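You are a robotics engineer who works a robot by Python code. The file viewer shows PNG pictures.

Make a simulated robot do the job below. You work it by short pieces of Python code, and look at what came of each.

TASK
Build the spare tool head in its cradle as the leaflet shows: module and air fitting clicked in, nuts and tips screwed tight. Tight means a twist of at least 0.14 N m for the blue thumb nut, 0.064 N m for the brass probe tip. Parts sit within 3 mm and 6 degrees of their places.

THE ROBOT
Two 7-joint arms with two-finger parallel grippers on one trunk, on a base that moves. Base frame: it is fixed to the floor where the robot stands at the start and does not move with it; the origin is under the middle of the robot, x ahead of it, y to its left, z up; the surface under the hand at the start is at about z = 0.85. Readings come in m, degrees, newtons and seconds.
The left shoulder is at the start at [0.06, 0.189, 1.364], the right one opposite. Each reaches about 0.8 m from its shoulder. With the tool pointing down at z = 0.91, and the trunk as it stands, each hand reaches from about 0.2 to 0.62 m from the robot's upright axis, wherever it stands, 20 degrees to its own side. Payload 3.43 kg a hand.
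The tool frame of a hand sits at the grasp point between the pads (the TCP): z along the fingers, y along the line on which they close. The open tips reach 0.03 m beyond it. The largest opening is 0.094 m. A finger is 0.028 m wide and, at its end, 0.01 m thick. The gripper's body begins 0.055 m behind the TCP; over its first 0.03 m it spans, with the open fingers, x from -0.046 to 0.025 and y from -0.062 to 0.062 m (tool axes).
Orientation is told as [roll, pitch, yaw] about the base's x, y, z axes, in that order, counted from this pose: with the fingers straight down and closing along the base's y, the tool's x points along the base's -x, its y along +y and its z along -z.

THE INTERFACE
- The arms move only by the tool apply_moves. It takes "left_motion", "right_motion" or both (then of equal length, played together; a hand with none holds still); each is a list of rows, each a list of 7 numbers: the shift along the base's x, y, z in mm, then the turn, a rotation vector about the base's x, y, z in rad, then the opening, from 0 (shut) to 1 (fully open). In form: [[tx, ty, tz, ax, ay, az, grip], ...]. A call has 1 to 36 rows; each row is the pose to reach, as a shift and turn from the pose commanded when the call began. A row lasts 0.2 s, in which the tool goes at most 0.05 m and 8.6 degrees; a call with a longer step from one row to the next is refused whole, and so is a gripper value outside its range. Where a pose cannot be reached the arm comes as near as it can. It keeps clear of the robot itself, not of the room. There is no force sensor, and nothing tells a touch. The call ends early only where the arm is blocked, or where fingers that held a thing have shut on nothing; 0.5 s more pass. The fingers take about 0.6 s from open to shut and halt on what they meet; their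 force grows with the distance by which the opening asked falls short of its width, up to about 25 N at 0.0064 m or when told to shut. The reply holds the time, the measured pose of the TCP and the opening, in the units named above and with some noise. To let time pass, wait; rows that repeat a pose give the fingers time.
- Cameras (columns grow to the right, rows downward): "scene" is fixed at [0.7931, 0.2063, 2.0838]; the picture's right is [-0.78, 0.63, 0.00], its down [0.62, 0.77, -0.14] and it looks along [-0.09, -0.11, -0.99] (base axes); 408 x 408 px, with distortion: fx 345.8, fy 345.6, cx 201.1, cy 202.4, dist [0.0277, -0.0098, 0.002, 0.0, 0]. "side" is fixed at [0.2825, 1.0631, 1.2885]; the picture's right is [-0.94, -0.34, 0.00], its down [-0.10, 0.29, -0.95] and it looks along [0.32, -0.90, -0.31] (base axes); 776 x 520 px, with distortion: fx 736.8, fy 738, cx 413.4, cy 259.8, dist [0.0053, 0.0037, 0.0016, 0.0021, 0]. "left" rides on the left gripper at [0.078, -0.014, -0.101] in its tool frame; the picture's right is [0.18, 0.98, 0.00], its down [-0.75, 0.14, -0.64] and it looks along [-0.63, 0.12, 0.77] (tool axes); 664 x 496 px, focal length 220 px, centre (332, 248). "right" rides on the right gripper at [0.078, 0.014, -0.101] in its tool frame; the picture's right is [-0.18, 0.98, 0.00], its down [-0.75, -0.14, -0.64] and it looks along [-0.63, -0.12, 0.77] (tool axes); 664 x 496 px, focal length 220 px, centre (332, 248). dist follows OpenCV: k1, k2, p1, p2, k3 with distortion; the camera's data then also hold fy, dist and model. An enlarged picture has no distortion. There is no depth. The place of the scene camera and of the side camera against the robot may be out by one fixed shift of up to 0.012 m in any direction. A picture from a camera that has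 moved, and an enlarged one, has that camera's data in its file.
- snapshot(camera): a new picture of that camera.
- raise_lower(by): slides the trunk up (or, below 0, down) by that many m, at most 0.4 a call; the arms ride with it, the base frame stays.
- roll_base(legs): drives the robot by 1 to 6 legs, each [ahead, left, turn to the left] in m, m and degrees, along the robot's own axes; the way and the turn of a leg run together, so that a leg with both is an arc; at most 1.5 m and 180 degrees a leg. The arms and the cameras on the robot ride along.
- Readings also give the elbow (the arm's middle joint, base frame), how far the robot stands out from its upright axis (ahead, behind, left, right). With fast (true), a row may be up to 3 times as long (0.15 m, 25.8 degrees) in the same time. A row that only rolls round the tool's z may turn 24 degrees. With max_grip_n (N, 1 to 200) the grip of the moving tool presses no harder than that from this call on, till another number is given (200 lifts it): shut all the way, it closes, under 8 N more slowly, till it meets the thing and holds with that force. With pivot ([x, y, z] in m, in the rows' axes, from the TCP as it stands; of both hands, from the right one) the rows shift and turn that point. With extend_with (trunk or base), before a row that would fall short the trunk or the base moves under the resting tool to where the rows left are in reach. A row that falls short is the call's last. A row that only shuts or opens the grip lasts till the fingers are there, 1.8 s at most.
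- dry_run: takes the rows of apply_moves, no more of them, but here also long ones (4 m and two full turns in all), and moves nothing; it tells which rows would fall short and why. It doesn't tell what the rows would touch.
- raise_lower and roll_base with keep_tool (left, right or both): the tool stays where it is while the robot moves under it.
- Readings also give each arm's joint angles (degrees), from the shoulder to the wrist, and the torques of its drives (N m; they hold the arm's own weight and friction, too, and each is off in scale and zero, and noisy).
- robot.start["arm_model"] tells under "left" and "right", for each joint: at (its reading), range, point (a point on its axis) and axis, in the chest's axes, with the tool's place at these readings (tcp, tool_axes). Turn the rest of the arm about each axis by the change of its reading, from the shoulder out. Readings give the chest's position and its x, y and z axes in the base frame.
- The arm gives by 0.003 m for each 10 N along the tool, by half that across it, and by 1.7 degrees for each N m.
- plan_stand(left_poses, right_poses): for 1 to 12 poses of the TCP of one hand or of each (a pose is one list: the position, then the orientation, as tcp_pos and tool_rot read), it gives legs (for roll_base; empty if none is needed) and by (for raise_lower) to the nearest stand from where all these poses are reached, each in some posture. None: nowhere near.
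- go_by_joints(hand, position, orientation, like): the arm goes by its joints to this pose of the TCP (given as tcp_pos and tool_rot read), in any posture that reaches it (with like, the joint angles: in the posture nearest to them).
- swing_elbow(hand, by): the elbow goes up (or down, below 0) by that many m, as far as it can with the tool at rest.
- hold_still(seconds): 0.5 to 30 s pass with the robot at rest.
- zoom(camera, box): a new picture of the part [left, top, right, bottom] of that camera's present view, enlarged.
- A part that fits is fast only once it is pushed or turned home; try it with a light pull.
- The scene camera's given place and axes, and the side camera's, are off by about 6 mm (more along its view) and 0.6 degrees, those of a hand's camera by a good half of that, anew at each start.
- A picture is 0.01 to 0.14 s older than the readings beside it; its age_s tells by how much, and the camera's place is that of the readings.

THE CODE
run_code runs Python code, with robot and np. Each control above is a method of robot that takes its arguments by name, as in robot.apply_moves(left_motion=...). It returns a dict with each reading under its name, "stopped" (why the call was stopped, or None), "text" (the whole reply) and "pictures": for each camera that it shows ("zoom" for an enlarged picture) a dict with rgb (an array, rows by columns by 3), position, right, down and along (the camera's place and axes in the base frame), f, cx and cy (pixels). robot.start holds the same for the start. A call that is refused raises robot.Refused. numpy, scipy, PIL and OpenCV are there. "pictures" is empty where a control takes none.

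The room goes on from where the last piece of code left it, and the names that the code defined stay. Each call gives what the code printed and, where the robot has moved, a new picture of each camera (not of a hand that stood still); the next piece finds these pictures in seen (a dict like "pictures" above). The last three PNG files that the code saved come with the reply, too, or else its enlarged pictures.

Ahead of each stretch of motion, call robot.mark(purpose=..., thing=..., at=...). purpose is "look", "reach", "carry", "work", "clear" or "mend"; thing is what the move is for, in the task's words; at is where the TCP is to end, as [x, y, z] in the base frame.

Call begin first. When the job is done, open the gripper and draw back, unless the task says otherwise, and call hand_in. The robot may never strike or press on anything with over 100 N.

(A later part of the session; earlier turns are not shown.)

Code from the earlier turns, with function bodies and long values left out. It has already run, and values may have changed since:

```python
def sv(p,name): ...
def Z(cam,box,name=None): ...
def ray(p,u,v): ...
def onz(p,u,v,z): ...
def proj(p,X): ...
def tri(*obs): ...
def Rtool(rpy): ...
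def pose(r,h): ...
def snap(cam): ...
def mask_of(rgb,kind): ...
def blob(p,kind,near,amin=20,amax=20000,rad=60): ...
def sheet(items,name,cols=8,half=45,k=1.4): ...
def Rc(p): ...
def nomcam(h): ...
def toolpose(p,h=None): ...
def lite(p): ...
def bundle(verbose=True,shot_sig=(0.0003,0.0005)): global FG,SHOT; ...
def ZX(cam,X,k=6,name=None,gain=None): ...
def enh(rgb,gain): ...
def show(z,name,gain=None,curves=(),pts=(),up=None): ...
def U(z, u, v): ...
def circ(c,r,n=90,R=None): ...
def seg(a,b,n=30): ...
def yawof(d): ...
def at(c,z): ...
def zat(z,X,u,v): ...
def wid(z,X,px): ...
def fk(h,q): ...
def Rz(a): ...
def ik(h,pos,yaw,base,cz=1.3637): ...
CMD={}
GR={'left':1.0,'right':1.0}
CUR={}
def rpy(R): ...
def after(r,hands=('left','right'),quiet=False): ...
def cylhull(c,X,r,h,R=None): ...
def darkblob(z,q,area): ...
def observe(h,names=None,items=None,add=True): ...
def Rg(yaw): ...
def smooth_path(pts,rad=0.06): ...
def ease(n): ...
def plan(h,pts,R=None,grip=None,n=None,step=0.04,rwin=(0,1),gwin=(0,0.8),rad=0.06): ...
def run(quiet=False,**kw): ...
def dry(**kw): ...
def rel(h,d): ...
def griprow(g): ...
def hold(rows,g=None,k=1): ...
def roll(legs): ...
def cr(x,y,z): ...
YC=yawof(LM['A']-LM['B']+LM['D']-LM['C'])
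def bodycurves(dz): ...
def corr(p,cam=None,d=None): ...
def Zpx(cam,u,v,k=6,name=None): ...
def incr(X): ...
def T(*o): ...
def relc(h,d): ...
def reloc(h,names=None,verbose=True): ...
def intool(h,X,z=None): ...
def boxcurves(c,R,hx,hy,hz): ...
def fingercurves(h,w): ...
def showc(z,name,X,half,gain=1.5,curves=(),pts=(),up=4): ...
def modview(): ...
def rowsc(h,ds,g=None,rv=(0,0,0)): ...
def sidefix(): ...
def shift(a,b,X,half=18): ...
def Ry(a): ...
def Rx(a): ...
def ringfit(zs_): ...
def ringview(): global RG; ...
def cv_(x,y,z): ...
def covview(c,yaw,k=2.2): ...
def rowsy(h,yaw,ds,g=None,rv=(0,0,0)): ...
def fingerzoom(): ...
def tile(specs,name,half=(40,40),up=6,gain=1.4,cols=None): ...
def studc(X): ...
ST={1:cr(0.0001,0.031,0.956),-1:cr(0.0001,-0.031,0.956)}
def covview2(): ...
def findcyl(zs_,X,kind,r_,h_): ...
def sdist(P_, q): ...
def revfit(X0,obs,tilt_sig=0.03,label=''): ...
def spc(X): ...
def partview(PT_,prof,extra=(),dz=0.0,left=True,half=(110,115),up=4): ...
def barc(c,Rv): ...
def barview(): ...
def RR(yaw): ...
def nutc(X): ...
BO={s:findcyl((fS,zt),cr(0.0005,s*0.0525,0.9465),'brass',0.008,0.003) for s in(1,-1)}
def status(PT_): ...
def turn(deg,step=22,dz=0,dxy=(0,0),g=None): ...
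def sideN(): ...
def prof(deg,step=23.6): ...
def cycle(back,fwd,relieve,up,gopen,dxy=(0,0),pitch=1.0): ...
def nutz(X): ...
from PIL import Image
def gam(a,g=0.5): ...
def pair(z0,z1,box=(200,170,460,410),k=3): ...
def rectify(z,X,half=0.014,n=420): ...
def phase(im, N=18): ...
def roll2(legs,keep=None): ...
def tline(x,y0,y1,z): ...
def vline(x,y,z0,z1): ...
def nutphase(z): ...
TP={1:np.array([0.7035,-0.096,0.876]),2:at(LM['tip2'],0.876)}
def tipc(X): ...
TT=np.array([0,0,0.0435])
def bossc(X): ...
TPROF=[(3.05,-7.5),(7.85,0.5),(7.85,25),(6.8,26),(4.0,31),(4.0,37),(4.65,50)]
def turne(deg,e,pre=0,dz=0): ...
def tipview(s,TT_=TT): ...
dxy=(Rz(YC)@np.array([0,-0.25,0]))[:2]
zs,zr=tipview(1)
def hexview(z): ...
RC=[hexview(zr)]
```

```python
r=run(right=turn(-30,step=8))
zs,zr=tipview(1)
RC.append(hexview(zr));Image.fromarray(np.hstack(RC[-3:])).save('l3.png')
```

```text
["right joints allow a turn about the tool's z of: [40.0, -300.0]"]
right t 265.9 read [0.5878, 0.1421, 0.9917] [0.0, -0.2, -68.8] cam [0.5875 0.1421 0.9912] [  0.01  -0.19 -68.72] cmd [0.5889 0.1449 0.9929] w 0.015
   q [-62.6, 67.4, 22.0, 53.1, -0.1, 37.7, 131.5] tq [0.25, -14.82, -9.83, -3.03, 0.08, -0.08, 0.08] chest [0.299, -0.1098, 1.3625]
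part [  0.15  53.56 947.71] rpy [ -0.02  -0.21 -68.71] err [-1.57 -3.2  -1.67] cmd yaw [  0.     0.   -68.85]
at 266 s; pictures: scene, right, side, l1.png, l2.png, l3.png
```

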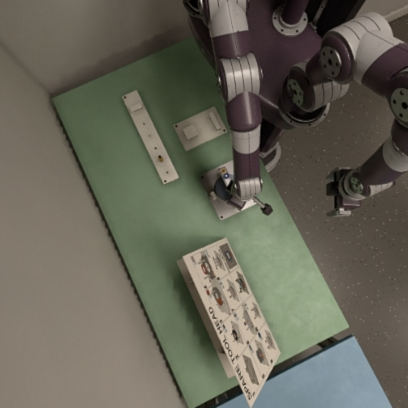

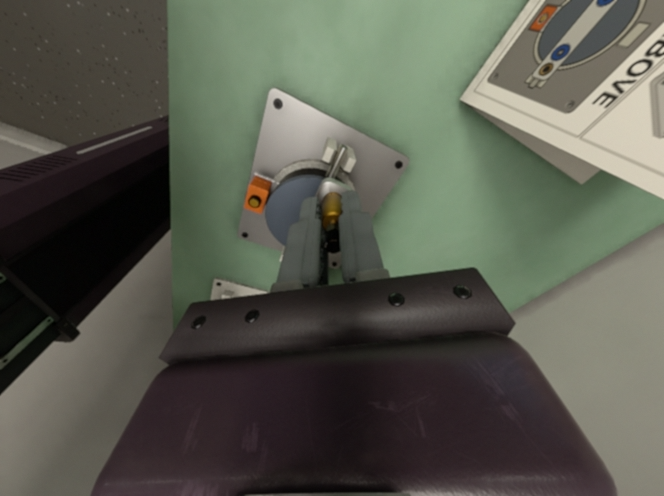

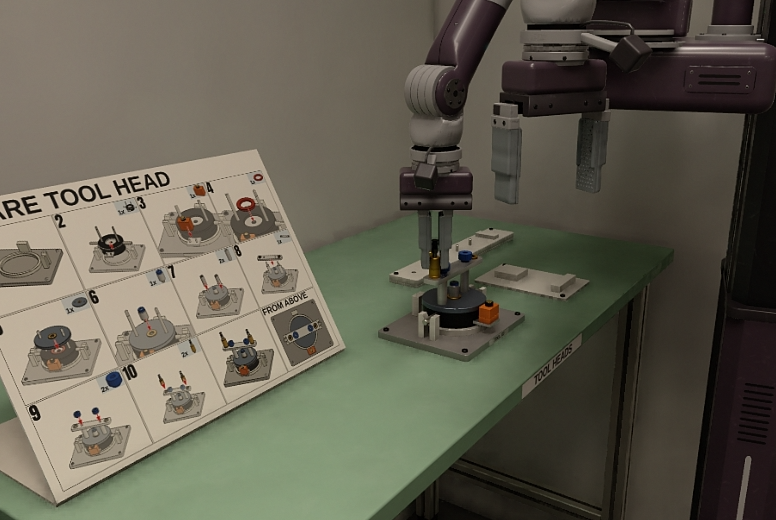

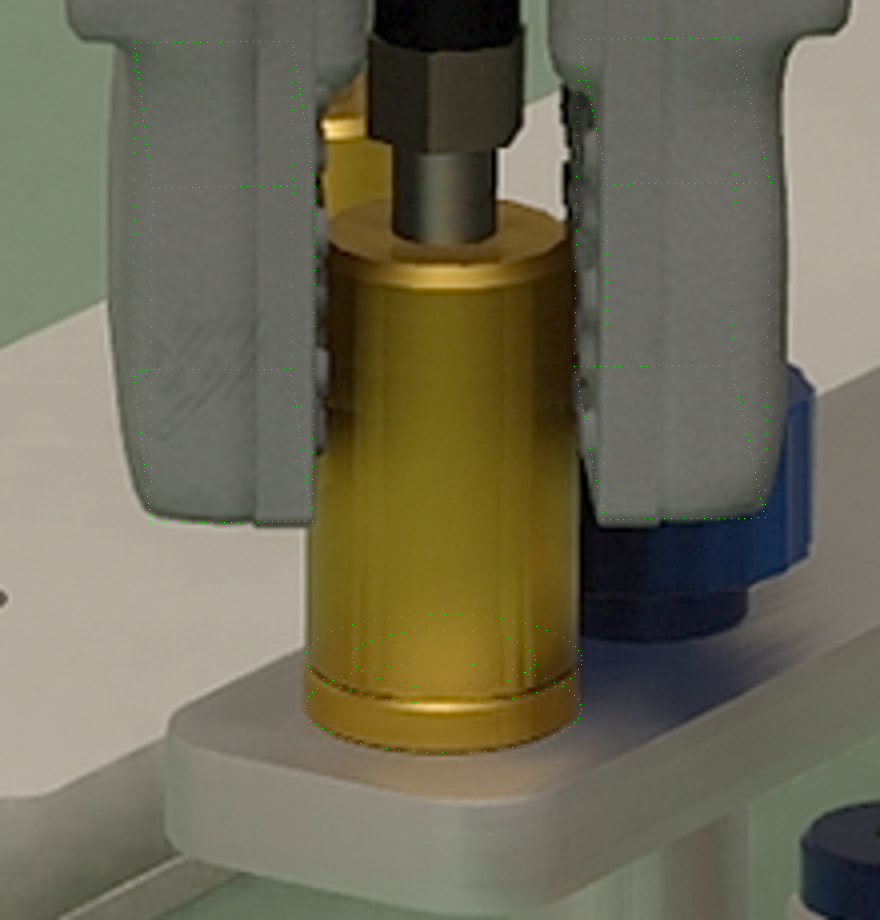

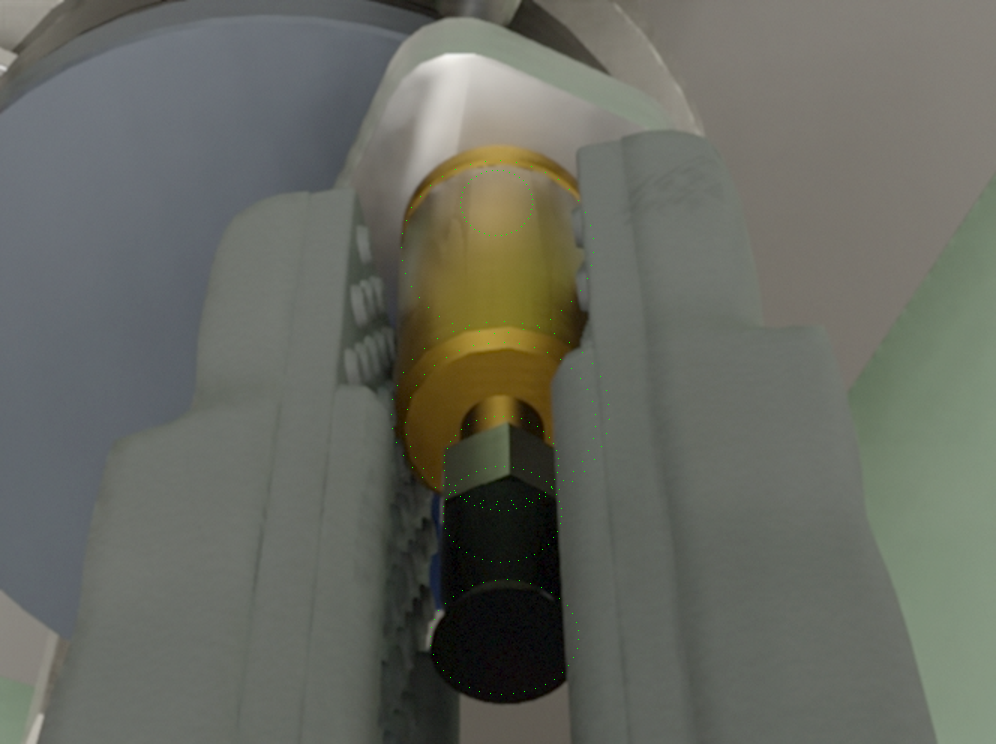

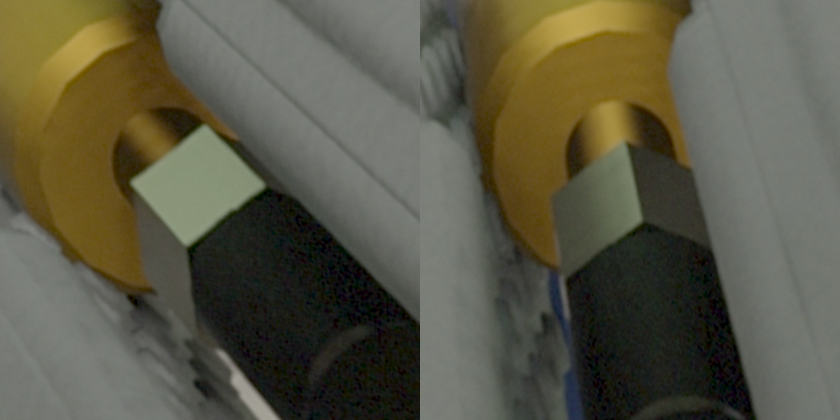

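```python
E4=np.array([0.0003,-0.0032,-0.0020])
tgt=at(TP[2],0.925)-E4
GRs=GR['right'];GR['right']=0.33
rows2=plan('right',[rel('right',(0,0,78)),at(tgt,0.995),tgt],R=RR(30),rwin=(0.06,0.97),rad=0.028,n=20);GR['right']=GRs
a=np.array(rows2);print(np.degrees(np.abs(np.diff(a[:,5]))).max(),np.linalg.norm(np.diff(a[:,:3],axis=0),axis=1).max());P=a[:,:3]/1000+CMD['right'][0];print(P.round(3))
lat=np.linalg.norm(P[:,:2]-CMD['right'][0][:2],axis=1);assert np.all((lat<0.004)|(P[:,2]>1.042)|(lat>0.06))
res=robot.dry_run(right_motion=griprow(0.33)+rows2)['text'];print(res);assert 'every row' in res
robot.mark(purpose='reach',thing='second brass probe tip',at=[float(TP[2][0]),float(TP[2][1]),0.9065])
r=run(right=griprow(0.33)+rows2)
status(TT);print(incr(TP[2]),intool('right',TP[2])*1000)
X=TP[2]-[0,0,0.05]
zs=showc(ZX('side',X+[0,0,0.03],6),'l1.png',X+[0,0,0.03],(110,115),1.5,tipc(X)+fingercurves('right',r['right_grip_width']),up=4)
zr=ZX('right',X+[0,0,0.03],6);show(zr,'l2.png',1.5,tipc(X))
```

```text
7.1730467334862915 28.924025010275404
[[ 0.589  0.145  0.998]
 [ 0.589  0.145  1.008]
 [ 0.589  0.145  1.023]
 [ 0.589  0.145  1.043]
 [ 0.592  0.136  1.064]
 [ 0.602  0.109  1.061]
 [ 0.611  0.083  1.054]
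 [ 0.621  0.056  1.047]
 [ 0.63   0.03   1.04 ]
 [ 0.64   0.003  1.033]
 [ 0.649 -0.023  1.026]
 [ 0.658 -0.05   1.019]
 [ 0.668 -0.076  1.012]
 [ 0.677 -0.102  1.005]
 [ 0.687 -0.128  0.997]
 [ 0.691 -0.141  0.977]
 [ 0.692 -0.142  0.957]
 [ 0.692 -0.142  0.942]
 [ 0.692 -0.142  0.932]
 [ 0.692 -0.142  0.927]]
every row is in reach
["right joints allow a turn about the tool's z of: [180.0, -160.0]"]
right t 270.7 read [0.6922, -0.1463, 0.9258] [0.0, 0.0, 30.0] cam [ 0.6925 -0.1463  0.9259] [ 0.02  0.13 30.09] cmd [ 0.6916 -0.1421  0.927 ] w 0.0306
   q [-24.8, 57.4, 40.5, 72.3, 0.3, 9.9, -5.5] tq [0.46, -13.35, -7.29, -0.73, 0.04, -0.07, -0.06] chest [0.2989, -0.1125, 1.3607]
part [ 170.57 -200.87  882.07] rpy [-0.02  0.16 30.02] err [ 0.76 -4.01 -1.43] cmd yaw [ 0.    0.   30.15]
[ 170.   -200.1   913.01] [-0.043   0.9402 12.5622]
at 271 s; pictures: scene, right, side, l1.png, l2.png
```

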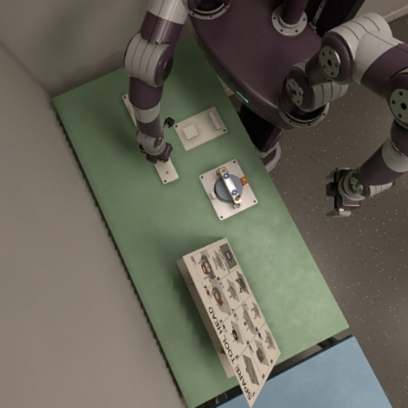

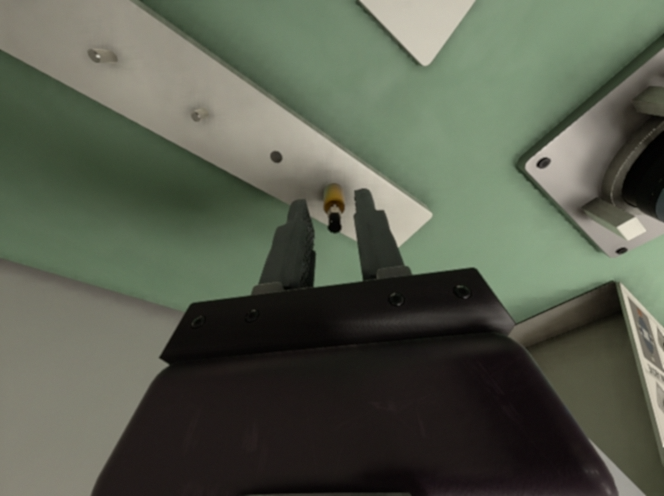

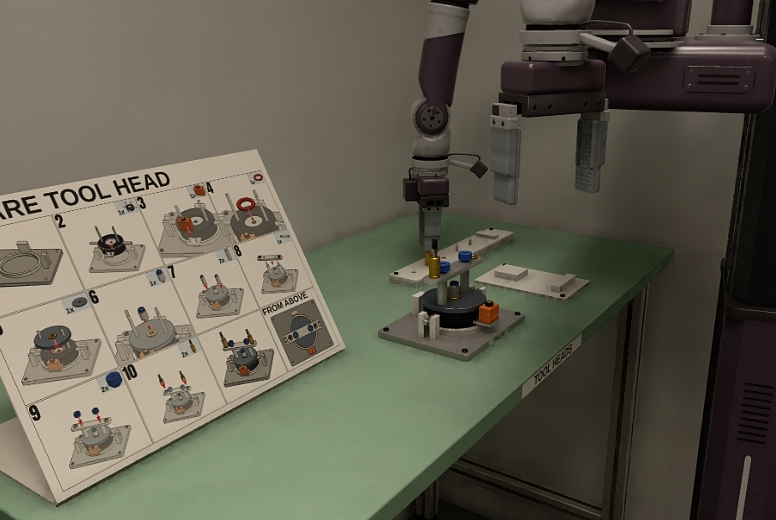

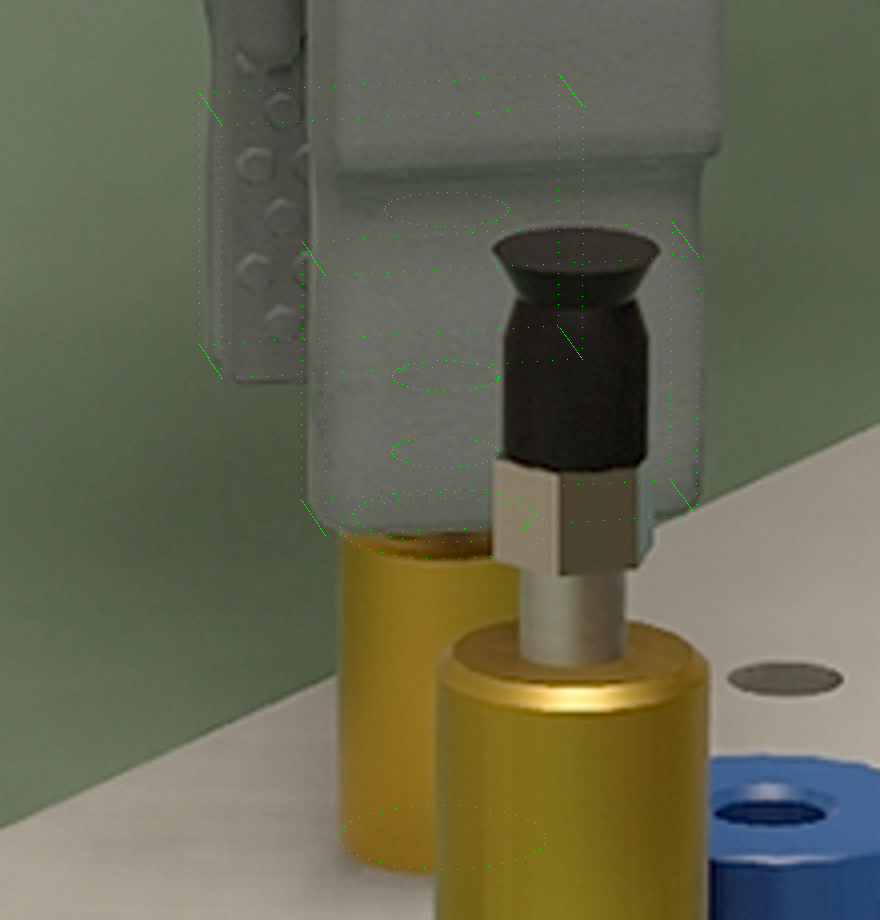

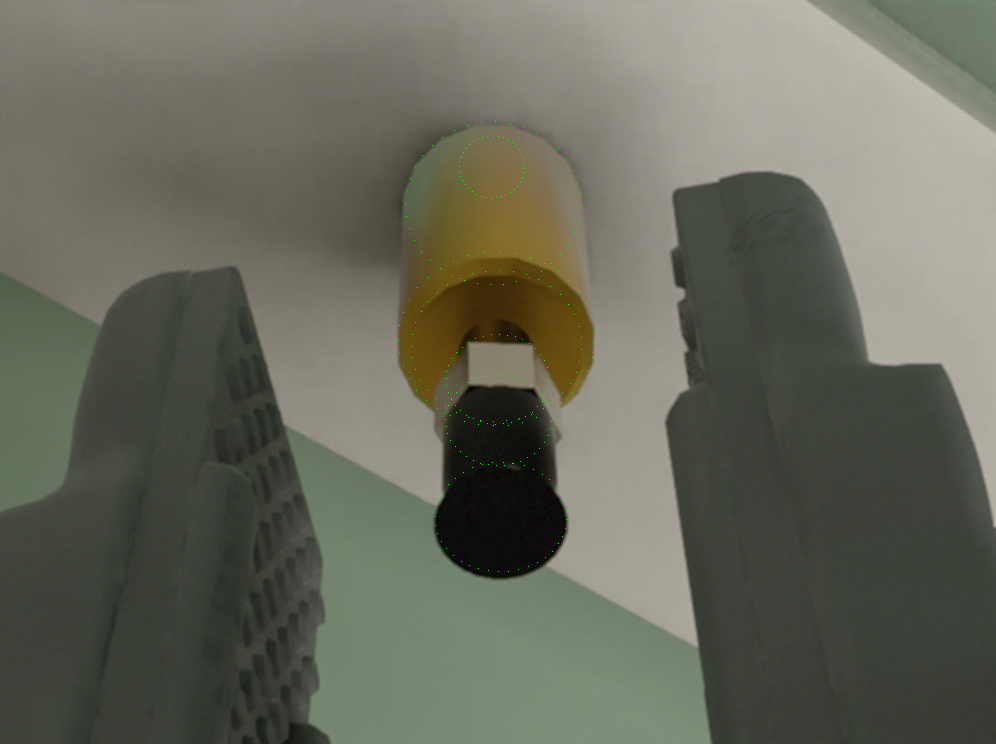

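```python
d=CUR['right'][1]@np.array([0.0,0.85,0]);d[2]=-18.7;print(d)
rows=hold(plan('right',[rel('right',(d[0],d[1],-6)),rel('right',d)],grip=0.26,n=4,rad=0.004),0)
r=run(right=rows,max_grip_n=15)
status(TT);print(incr(TP[2]))
zs,zr,_=partview(TT,TPROF,dz=0.022,left=False)
zs=ZX('side',cr(0,0,0.95),6);zc=ZX('scene',cr(0,0,0.95),6)
cvs=nutc(at(ST[1],0.945))+nutc(at(ST[-1],0.945))+bossc(BO[-1])+tipc(at(BO[1],0.948))
z1=showc(zs,'l1.png',cr(0,0,0.96),(185,160),1.5,cvs,up=3)
z2=showc(zc,'l3.png',cr(0,0,0.95),(100,130),1.2,cvs,up=4)
```

```text
[ -0.4253   0.736  -18.7   ]
["right joints allow a turn about the tool's z of: [180.0, -160.0]"]
right t 272.8 read [0.6909, -0.146, 0.908] [0.1, 0.0, 29.9] cam [ 0.691  -0.1462  0.9065] [ 0.11  0.19 29.98] cmd [ 0.6912 -0.1413  0.9083] w 0.0148
   q [-25.0, 61.3, 39.9, 69.4, 0.6, 9.5, -5.6] tq [0.24, -12.88, -7.79, -1.08, -0.05, 0.07, -0.01] chest [0.2988, -0.1126, 1.3607]
part [ 169.46 -200.31  862.92] rpy [ 0.09  0.19 29.95] err [ 0.31 -3.99 -1.88] cmd yaw [ 0.    0.   30.15]
[ 170.   -200.1   913.01]
part origin [ 169.46 -200.31  862.92] lowest [ 169.44 -200.32  855.42]
at 273 s; pictures: scene, right, side, l2.png, l1.png, l3.png
```

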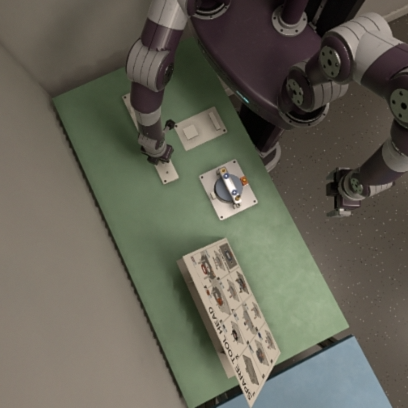

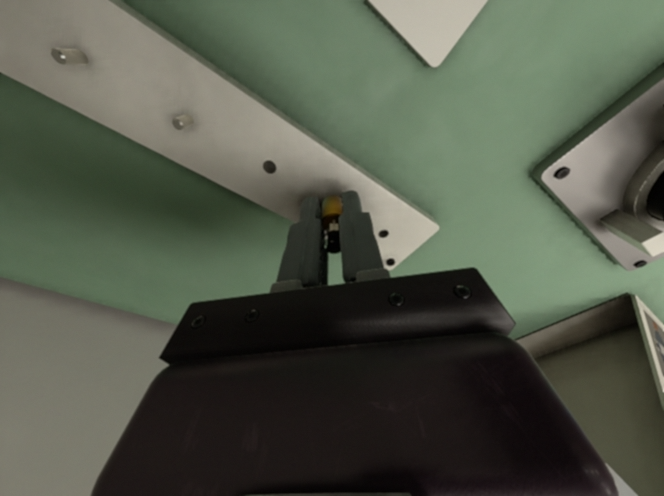

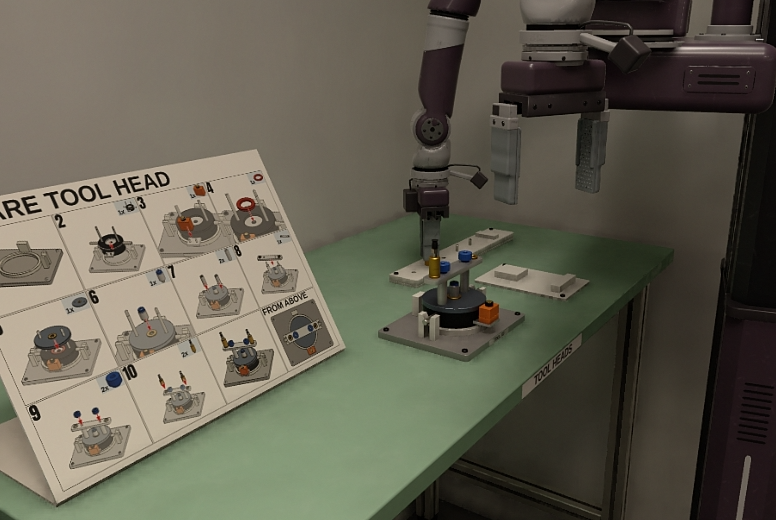

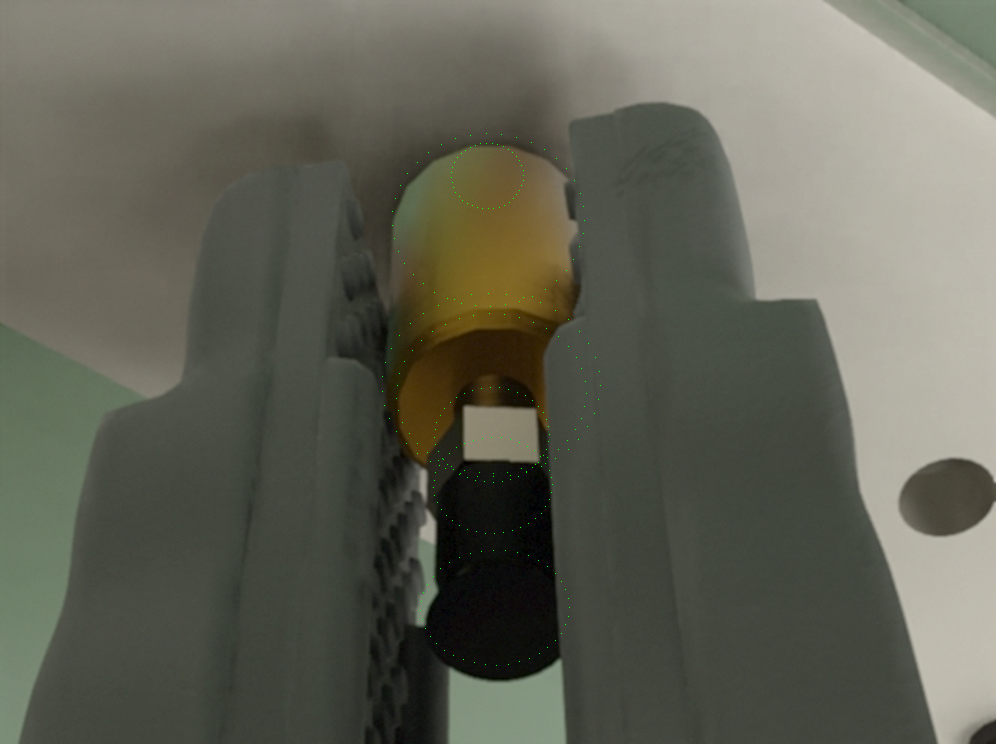

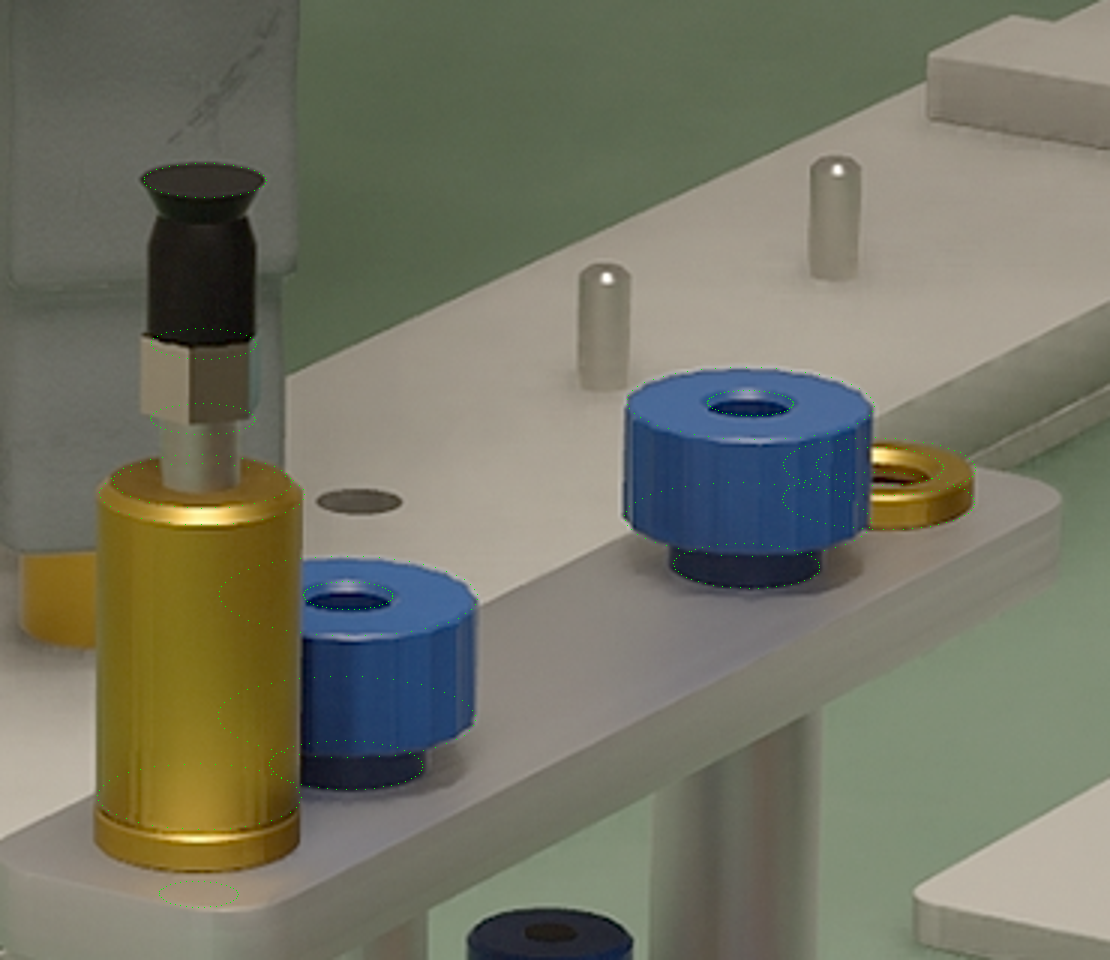

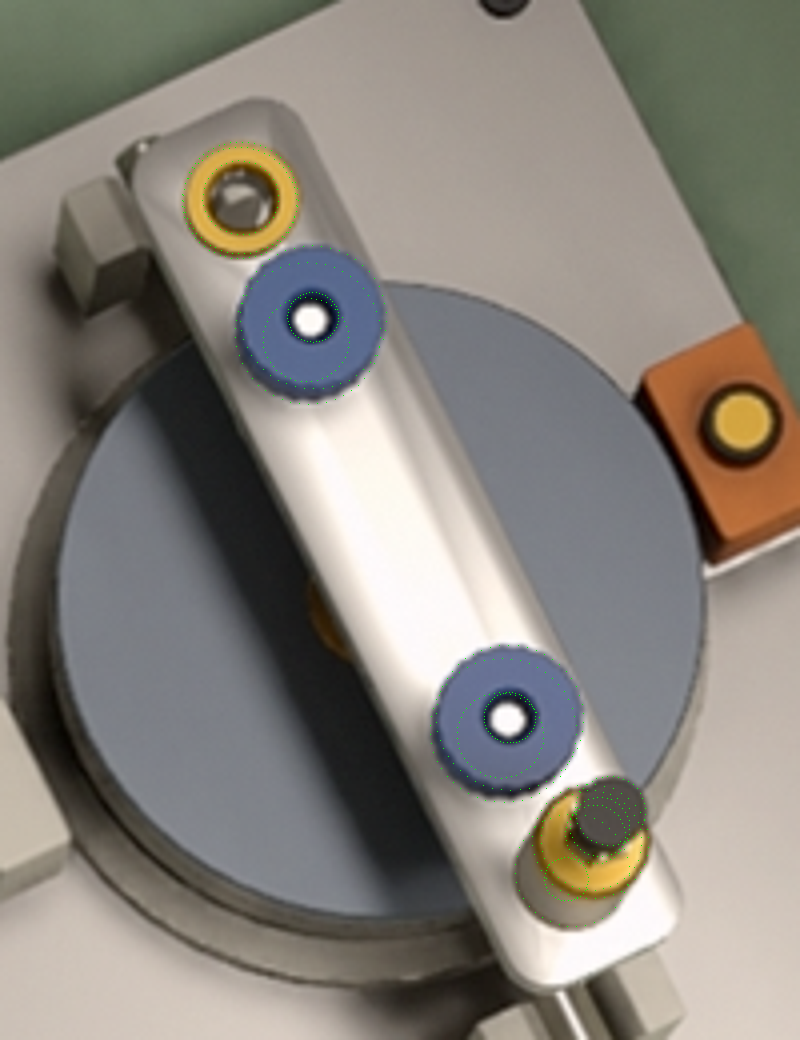

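```python
BO[-1]=cr(-0.00095,-0.0518,0.9465)
TT2=np.array([-0.0008,0,0.0432])
E3=np.array([-0.0016,-0.003,-0.0025])
tgt=at(BO[-1],0.948+0.014)-RR(128)@TT2-E3;p0=CMD['right'][0]
rows=plan('right',[p0+[0,0,0.06],p0+[-0.035,0.05,0.12],at(tgt,1.04),tgt],R=RR(128),rwin=(0.08,0.97),rad=0.03,n=20)
a=np.array(rows);print(np.degrees(np.abs(np.diff(a[:,5]))).max(),np.linalg.norm(np.diff(a[:,:3],axis=0),axis=1).max());print((a[:,:3]/1000+p0).round(3)[-7:])
res=robot.dry_run(right_motion=rows)['text'];print(res);assert 'every row' in res
robot.mark(purpose='carry',thing='second brass probe tip',at=[float(BO[-1][0]),float(BO[-1][1]),0.995])
r=run(right=rows)
status(TT2);print(incr(BO[-1]))
zs,zr,_=partview(TT2,TPROF,bossc(BO[-1]),dz=0.012,left=False,half=(110,165),up=3)
```

```text
7.26015557476232 21.45727754871326
[[ 0.594 -0.003  1.036]
 [ 0.582  0.015  1.038]
 [ 0.572  0.03   1.037]
 [ 0.565  0.04   1.03 ]
 [ 0.563  0.042  1.019]
 [ 0.563  0.042  1.012]
 [ 0.563  0.042  1.008]]
every row is in reach
["right joints allow a turn about the tool's z of: [240.0, -100.0]"]
right t 277.3 read [0.5616, 0.0382, 1.0056] [0.1, -0.1, 128.0] cam [0.5626 0.0376 1.0045] [  0.12  -0.1  128.05] cmd [0.5633 0.0419 1.0077] w 0.0148
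   q [-58.8, 45.9, 37.4, 78.2, 0.7, 18.4, -69.8] tq [0.32, -13.49, -9.11, -1.73, -0.05, 0.08, -0.02] chest [0.2991, -0.1107, 1.3609]
part [ -1.07 -51.93 961.69] rpy [  0.15  -0.12 128.08] err [-1.61 -3.1  -2.81] cmd yaw [  0.     0.   128.15]
[ -0.95 -51.8  946.5 ]
part origin [ -1.07 -51.93 961.69] lowest [ -1.09 -51.93 954.19]
at 277 s; pictures: scene, right, side, l1.png, l2.png
```

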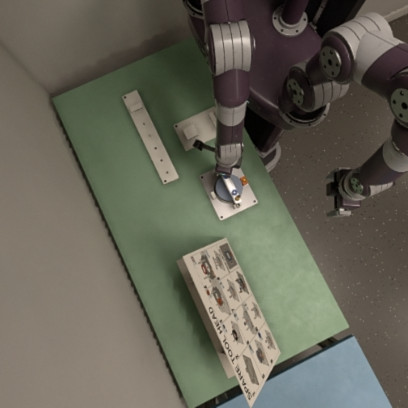

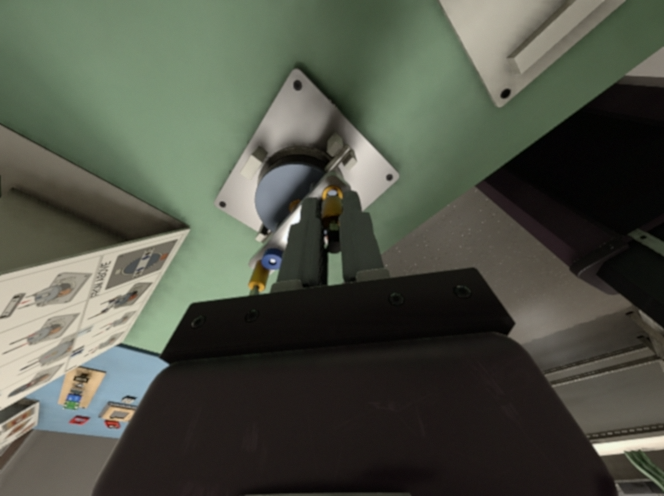

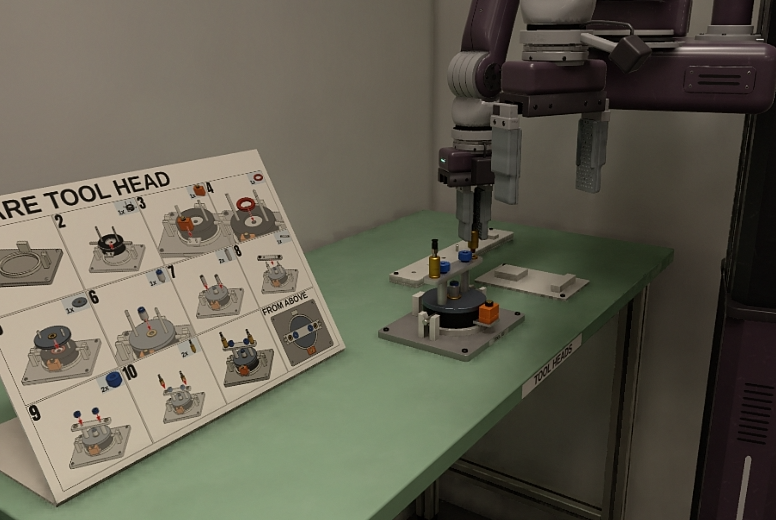

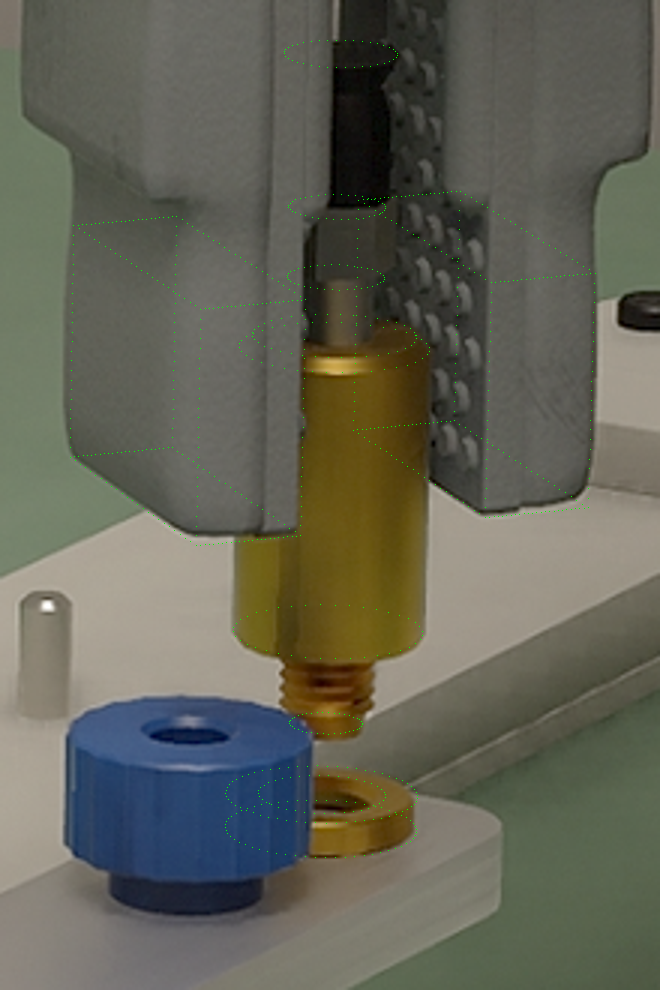

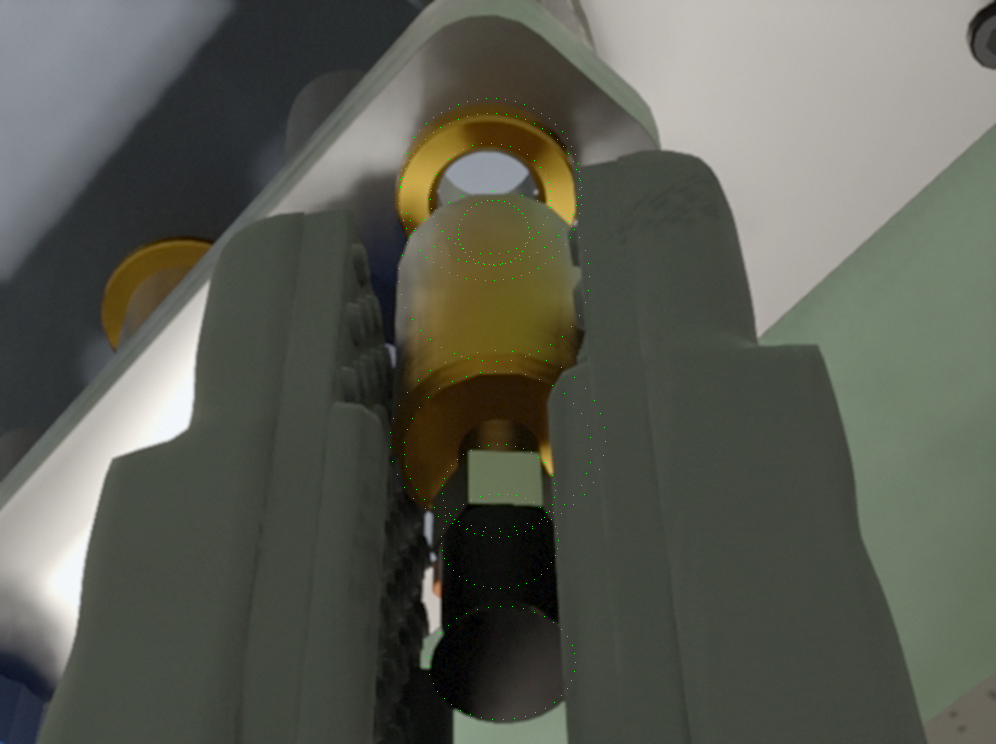

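```python
TT2=np.array([-0.0009,0,0.0435])
r=run(right=rowsc('right',[(0.15,0.1,-1.5),(0.3,0.2,-4.5),(0.3,0.2,-7.5),(0.3,0.2,-10.2),(0.3,0.2,-12.0)]))
zs,zr=tipview(-1,TT2)
```

```text
["right joints allow a turn about the tool's z of: [240.0, -100.0]"]
right t 278.4 read [0.5628, 0.0376, 0.9954] [0.2, 0.0, 128.0] cam [0.5623 0.0383 0.9954] [  0.19  -0.01 128.02] cmd [0.5637 0.042  0.9957] w 0.0148
   q [-58.9, 47.8, 37.4, 76.8, 0.4, 18.0, -69.6] tq [0.03, -11.73, -8.31, -1.96, -0.01, -0.25, -0.01] chest [0.2989, -0.111, 1.361]
part [ -0.79 -51.56 951.58] rpy [  0.2   -0.02 128.07] err [-1.54 -2.92 -0.62] cmd yaw [  0.     0.   128.15]
at 278 s; pictures: scene, right, side, l1.png, l2.png
```

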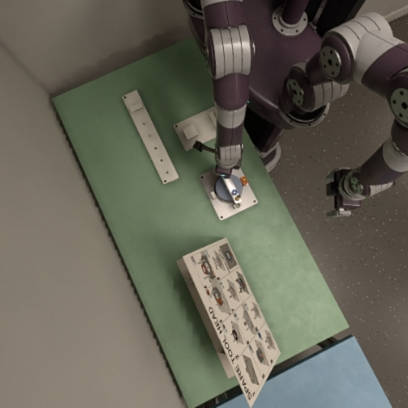

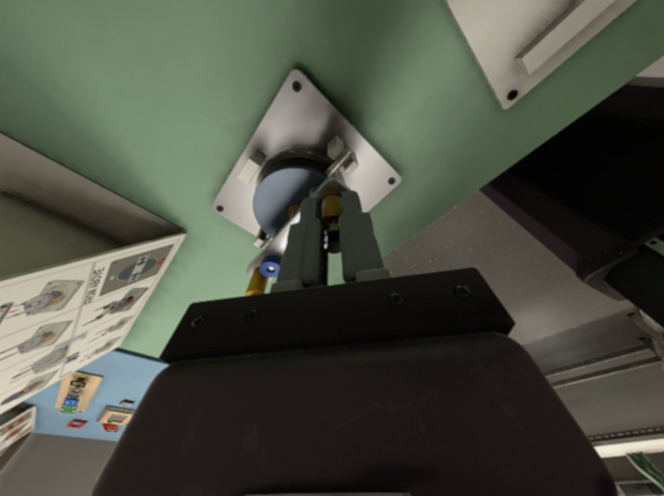

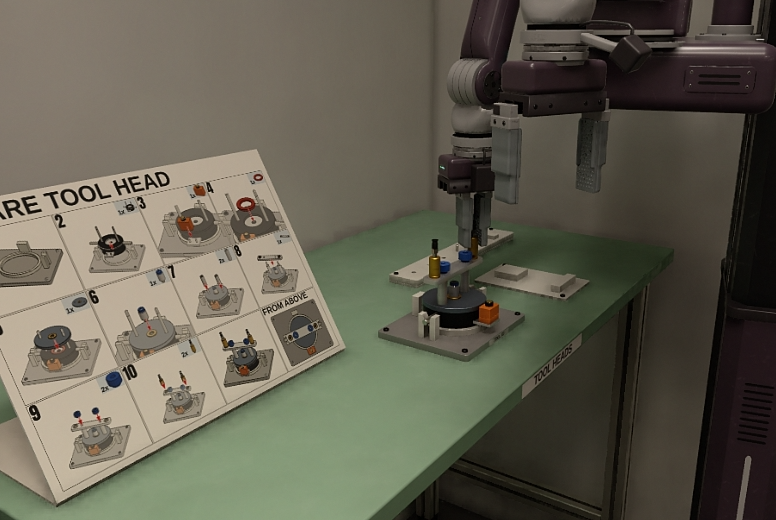

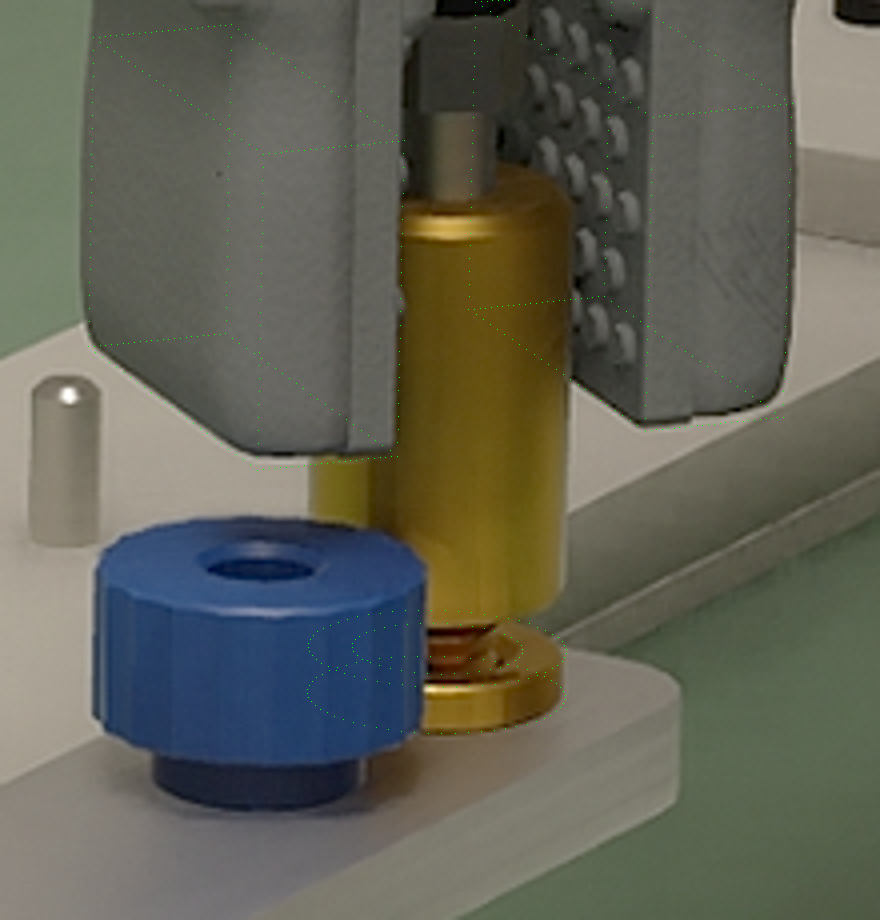

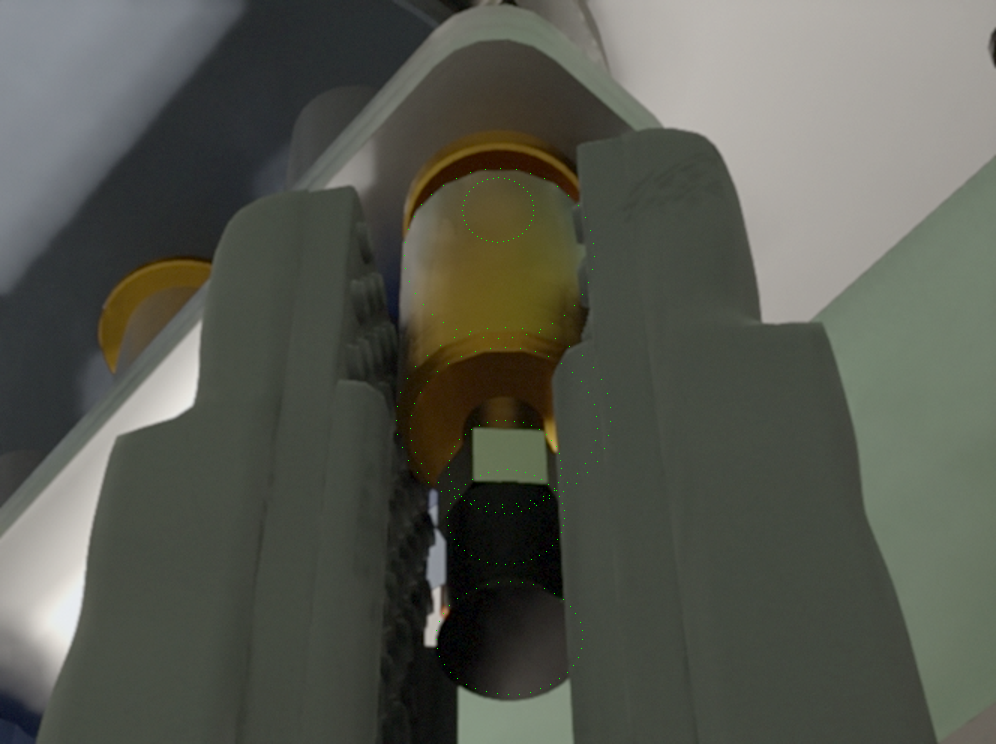

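```python
robot.mark(purpose='work',thing='second brass probe tip',at=[float(BO[-1][0]),float(BO[-1][1]),0.9915])
r=run(right=turne(-235,(-0.85,0),dz=-0.3))
zs,zr=tipview(-1,TT2)
```

```text
["right joints allow a turn about the tool's z of: [0.0, -330.0]"]
right t 281.2 read [0.5626, 0.0403, 0.9944] [0.0, 0.0, -107.1] cam [0.5624 0.0402 0.9933] [  -0.03    0.03 -107.13] cmd [0.5634 0.0435 0.9954] w 0.0148
   q [-59.0, 47.8, 37.6, 76.5, 0.2, 17.9, 166.0] tq [1.28, -11.38, -6.82, -0.4, 0.0, 0.51, -0.05] chest [0.2983, -0.1106, 1.3618]
part [ -0.28 -52.   950.78] rpy [  -0.04    0.02 -107.11] err [-1.26 -3.49 -1.12] cmd yaw [   0.      0.   -106.85]
at 281 s; pictures: scene, right, side, l1.png, l2.png
```

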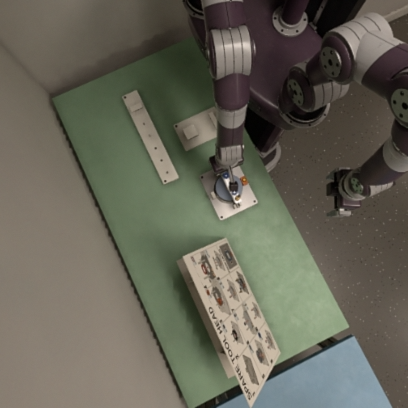

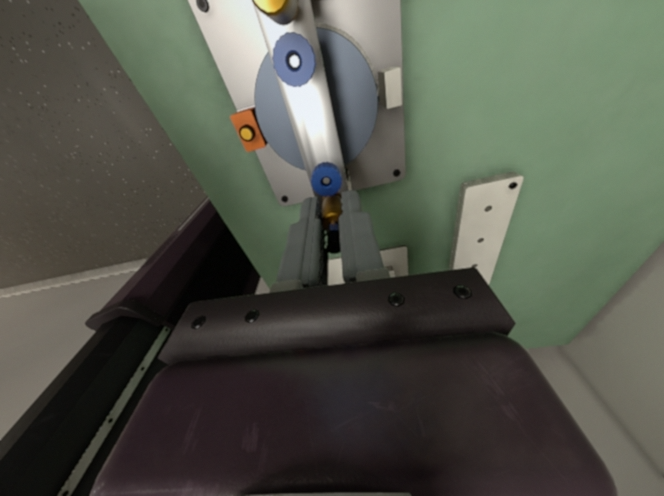

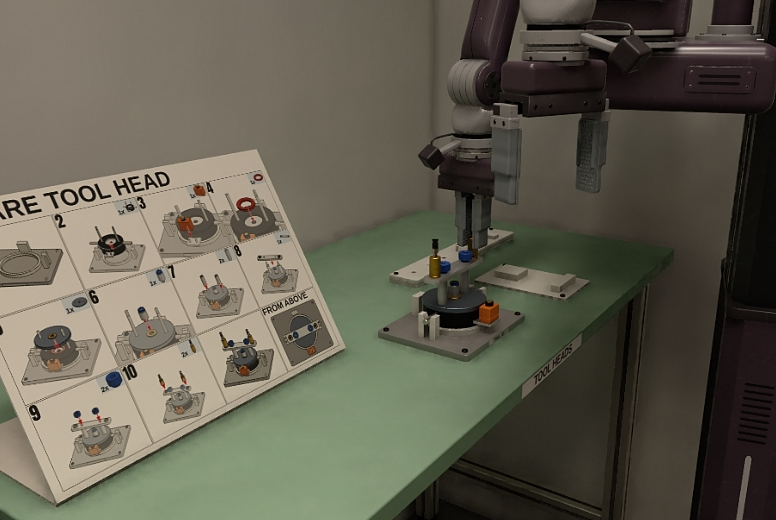

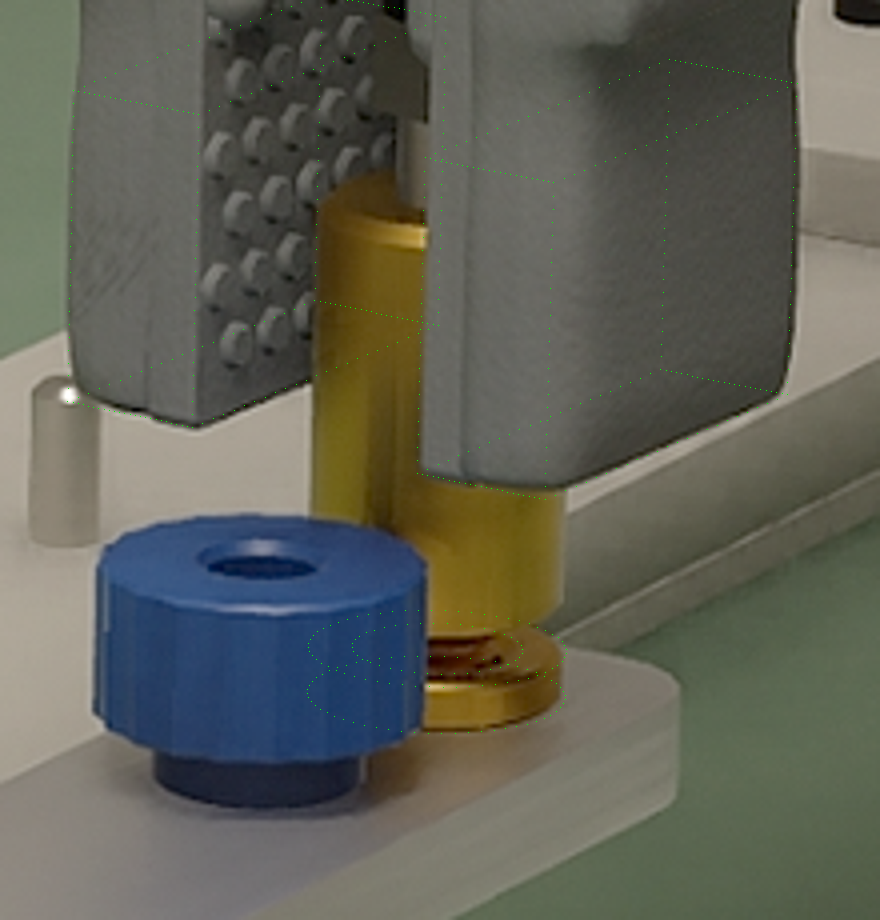

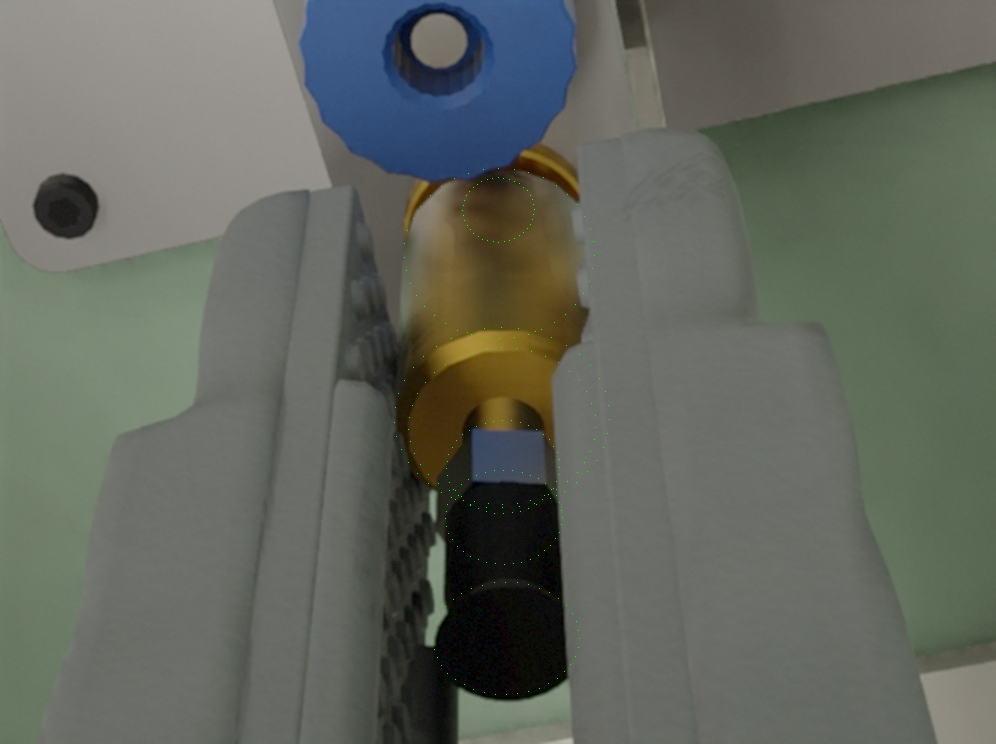

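```python
dxy=(CMD['right'][1]@np.array([-0.7,0,0])+Rz(YC)@np.array([-0.3,0,0]))[:2]
r=run(right=cycle(333,333,1.2,-0.2,0.265,dxy,pitch=1.25))
zs,zr=tipview(-1)
```

```text
["right joints allow a turn about the tool's z of: [0.0, -330.0]"]
right t 289.4 read [0.5629, 0.038, 0.9931] [-0.1, -0.1, -106.9] cam [0.5632 0.0391 0.9935] [  -0.11   -0.02 -106.9 ] cmd [0.5629 0.0429 0.9952] w 0.0148
   q [-59.0, 48.0, 37.7, 76.3, 0.4, 18.0, 165.5] tq [1.5, -12.7, -7.96, -1.52, -0.1, -0.1, -0.05] chest [0.2978, -0.111, 1.3627]
part [ -0.37 -52.66 949.8 ] rpy [  -0.13   -0.03 -106.91] err [-1.2  -4.36 -1.94] cmd yaw [   0.      0.   -106.85]
at 289 s; pictures: scene, side, l1.png, l2.png
```

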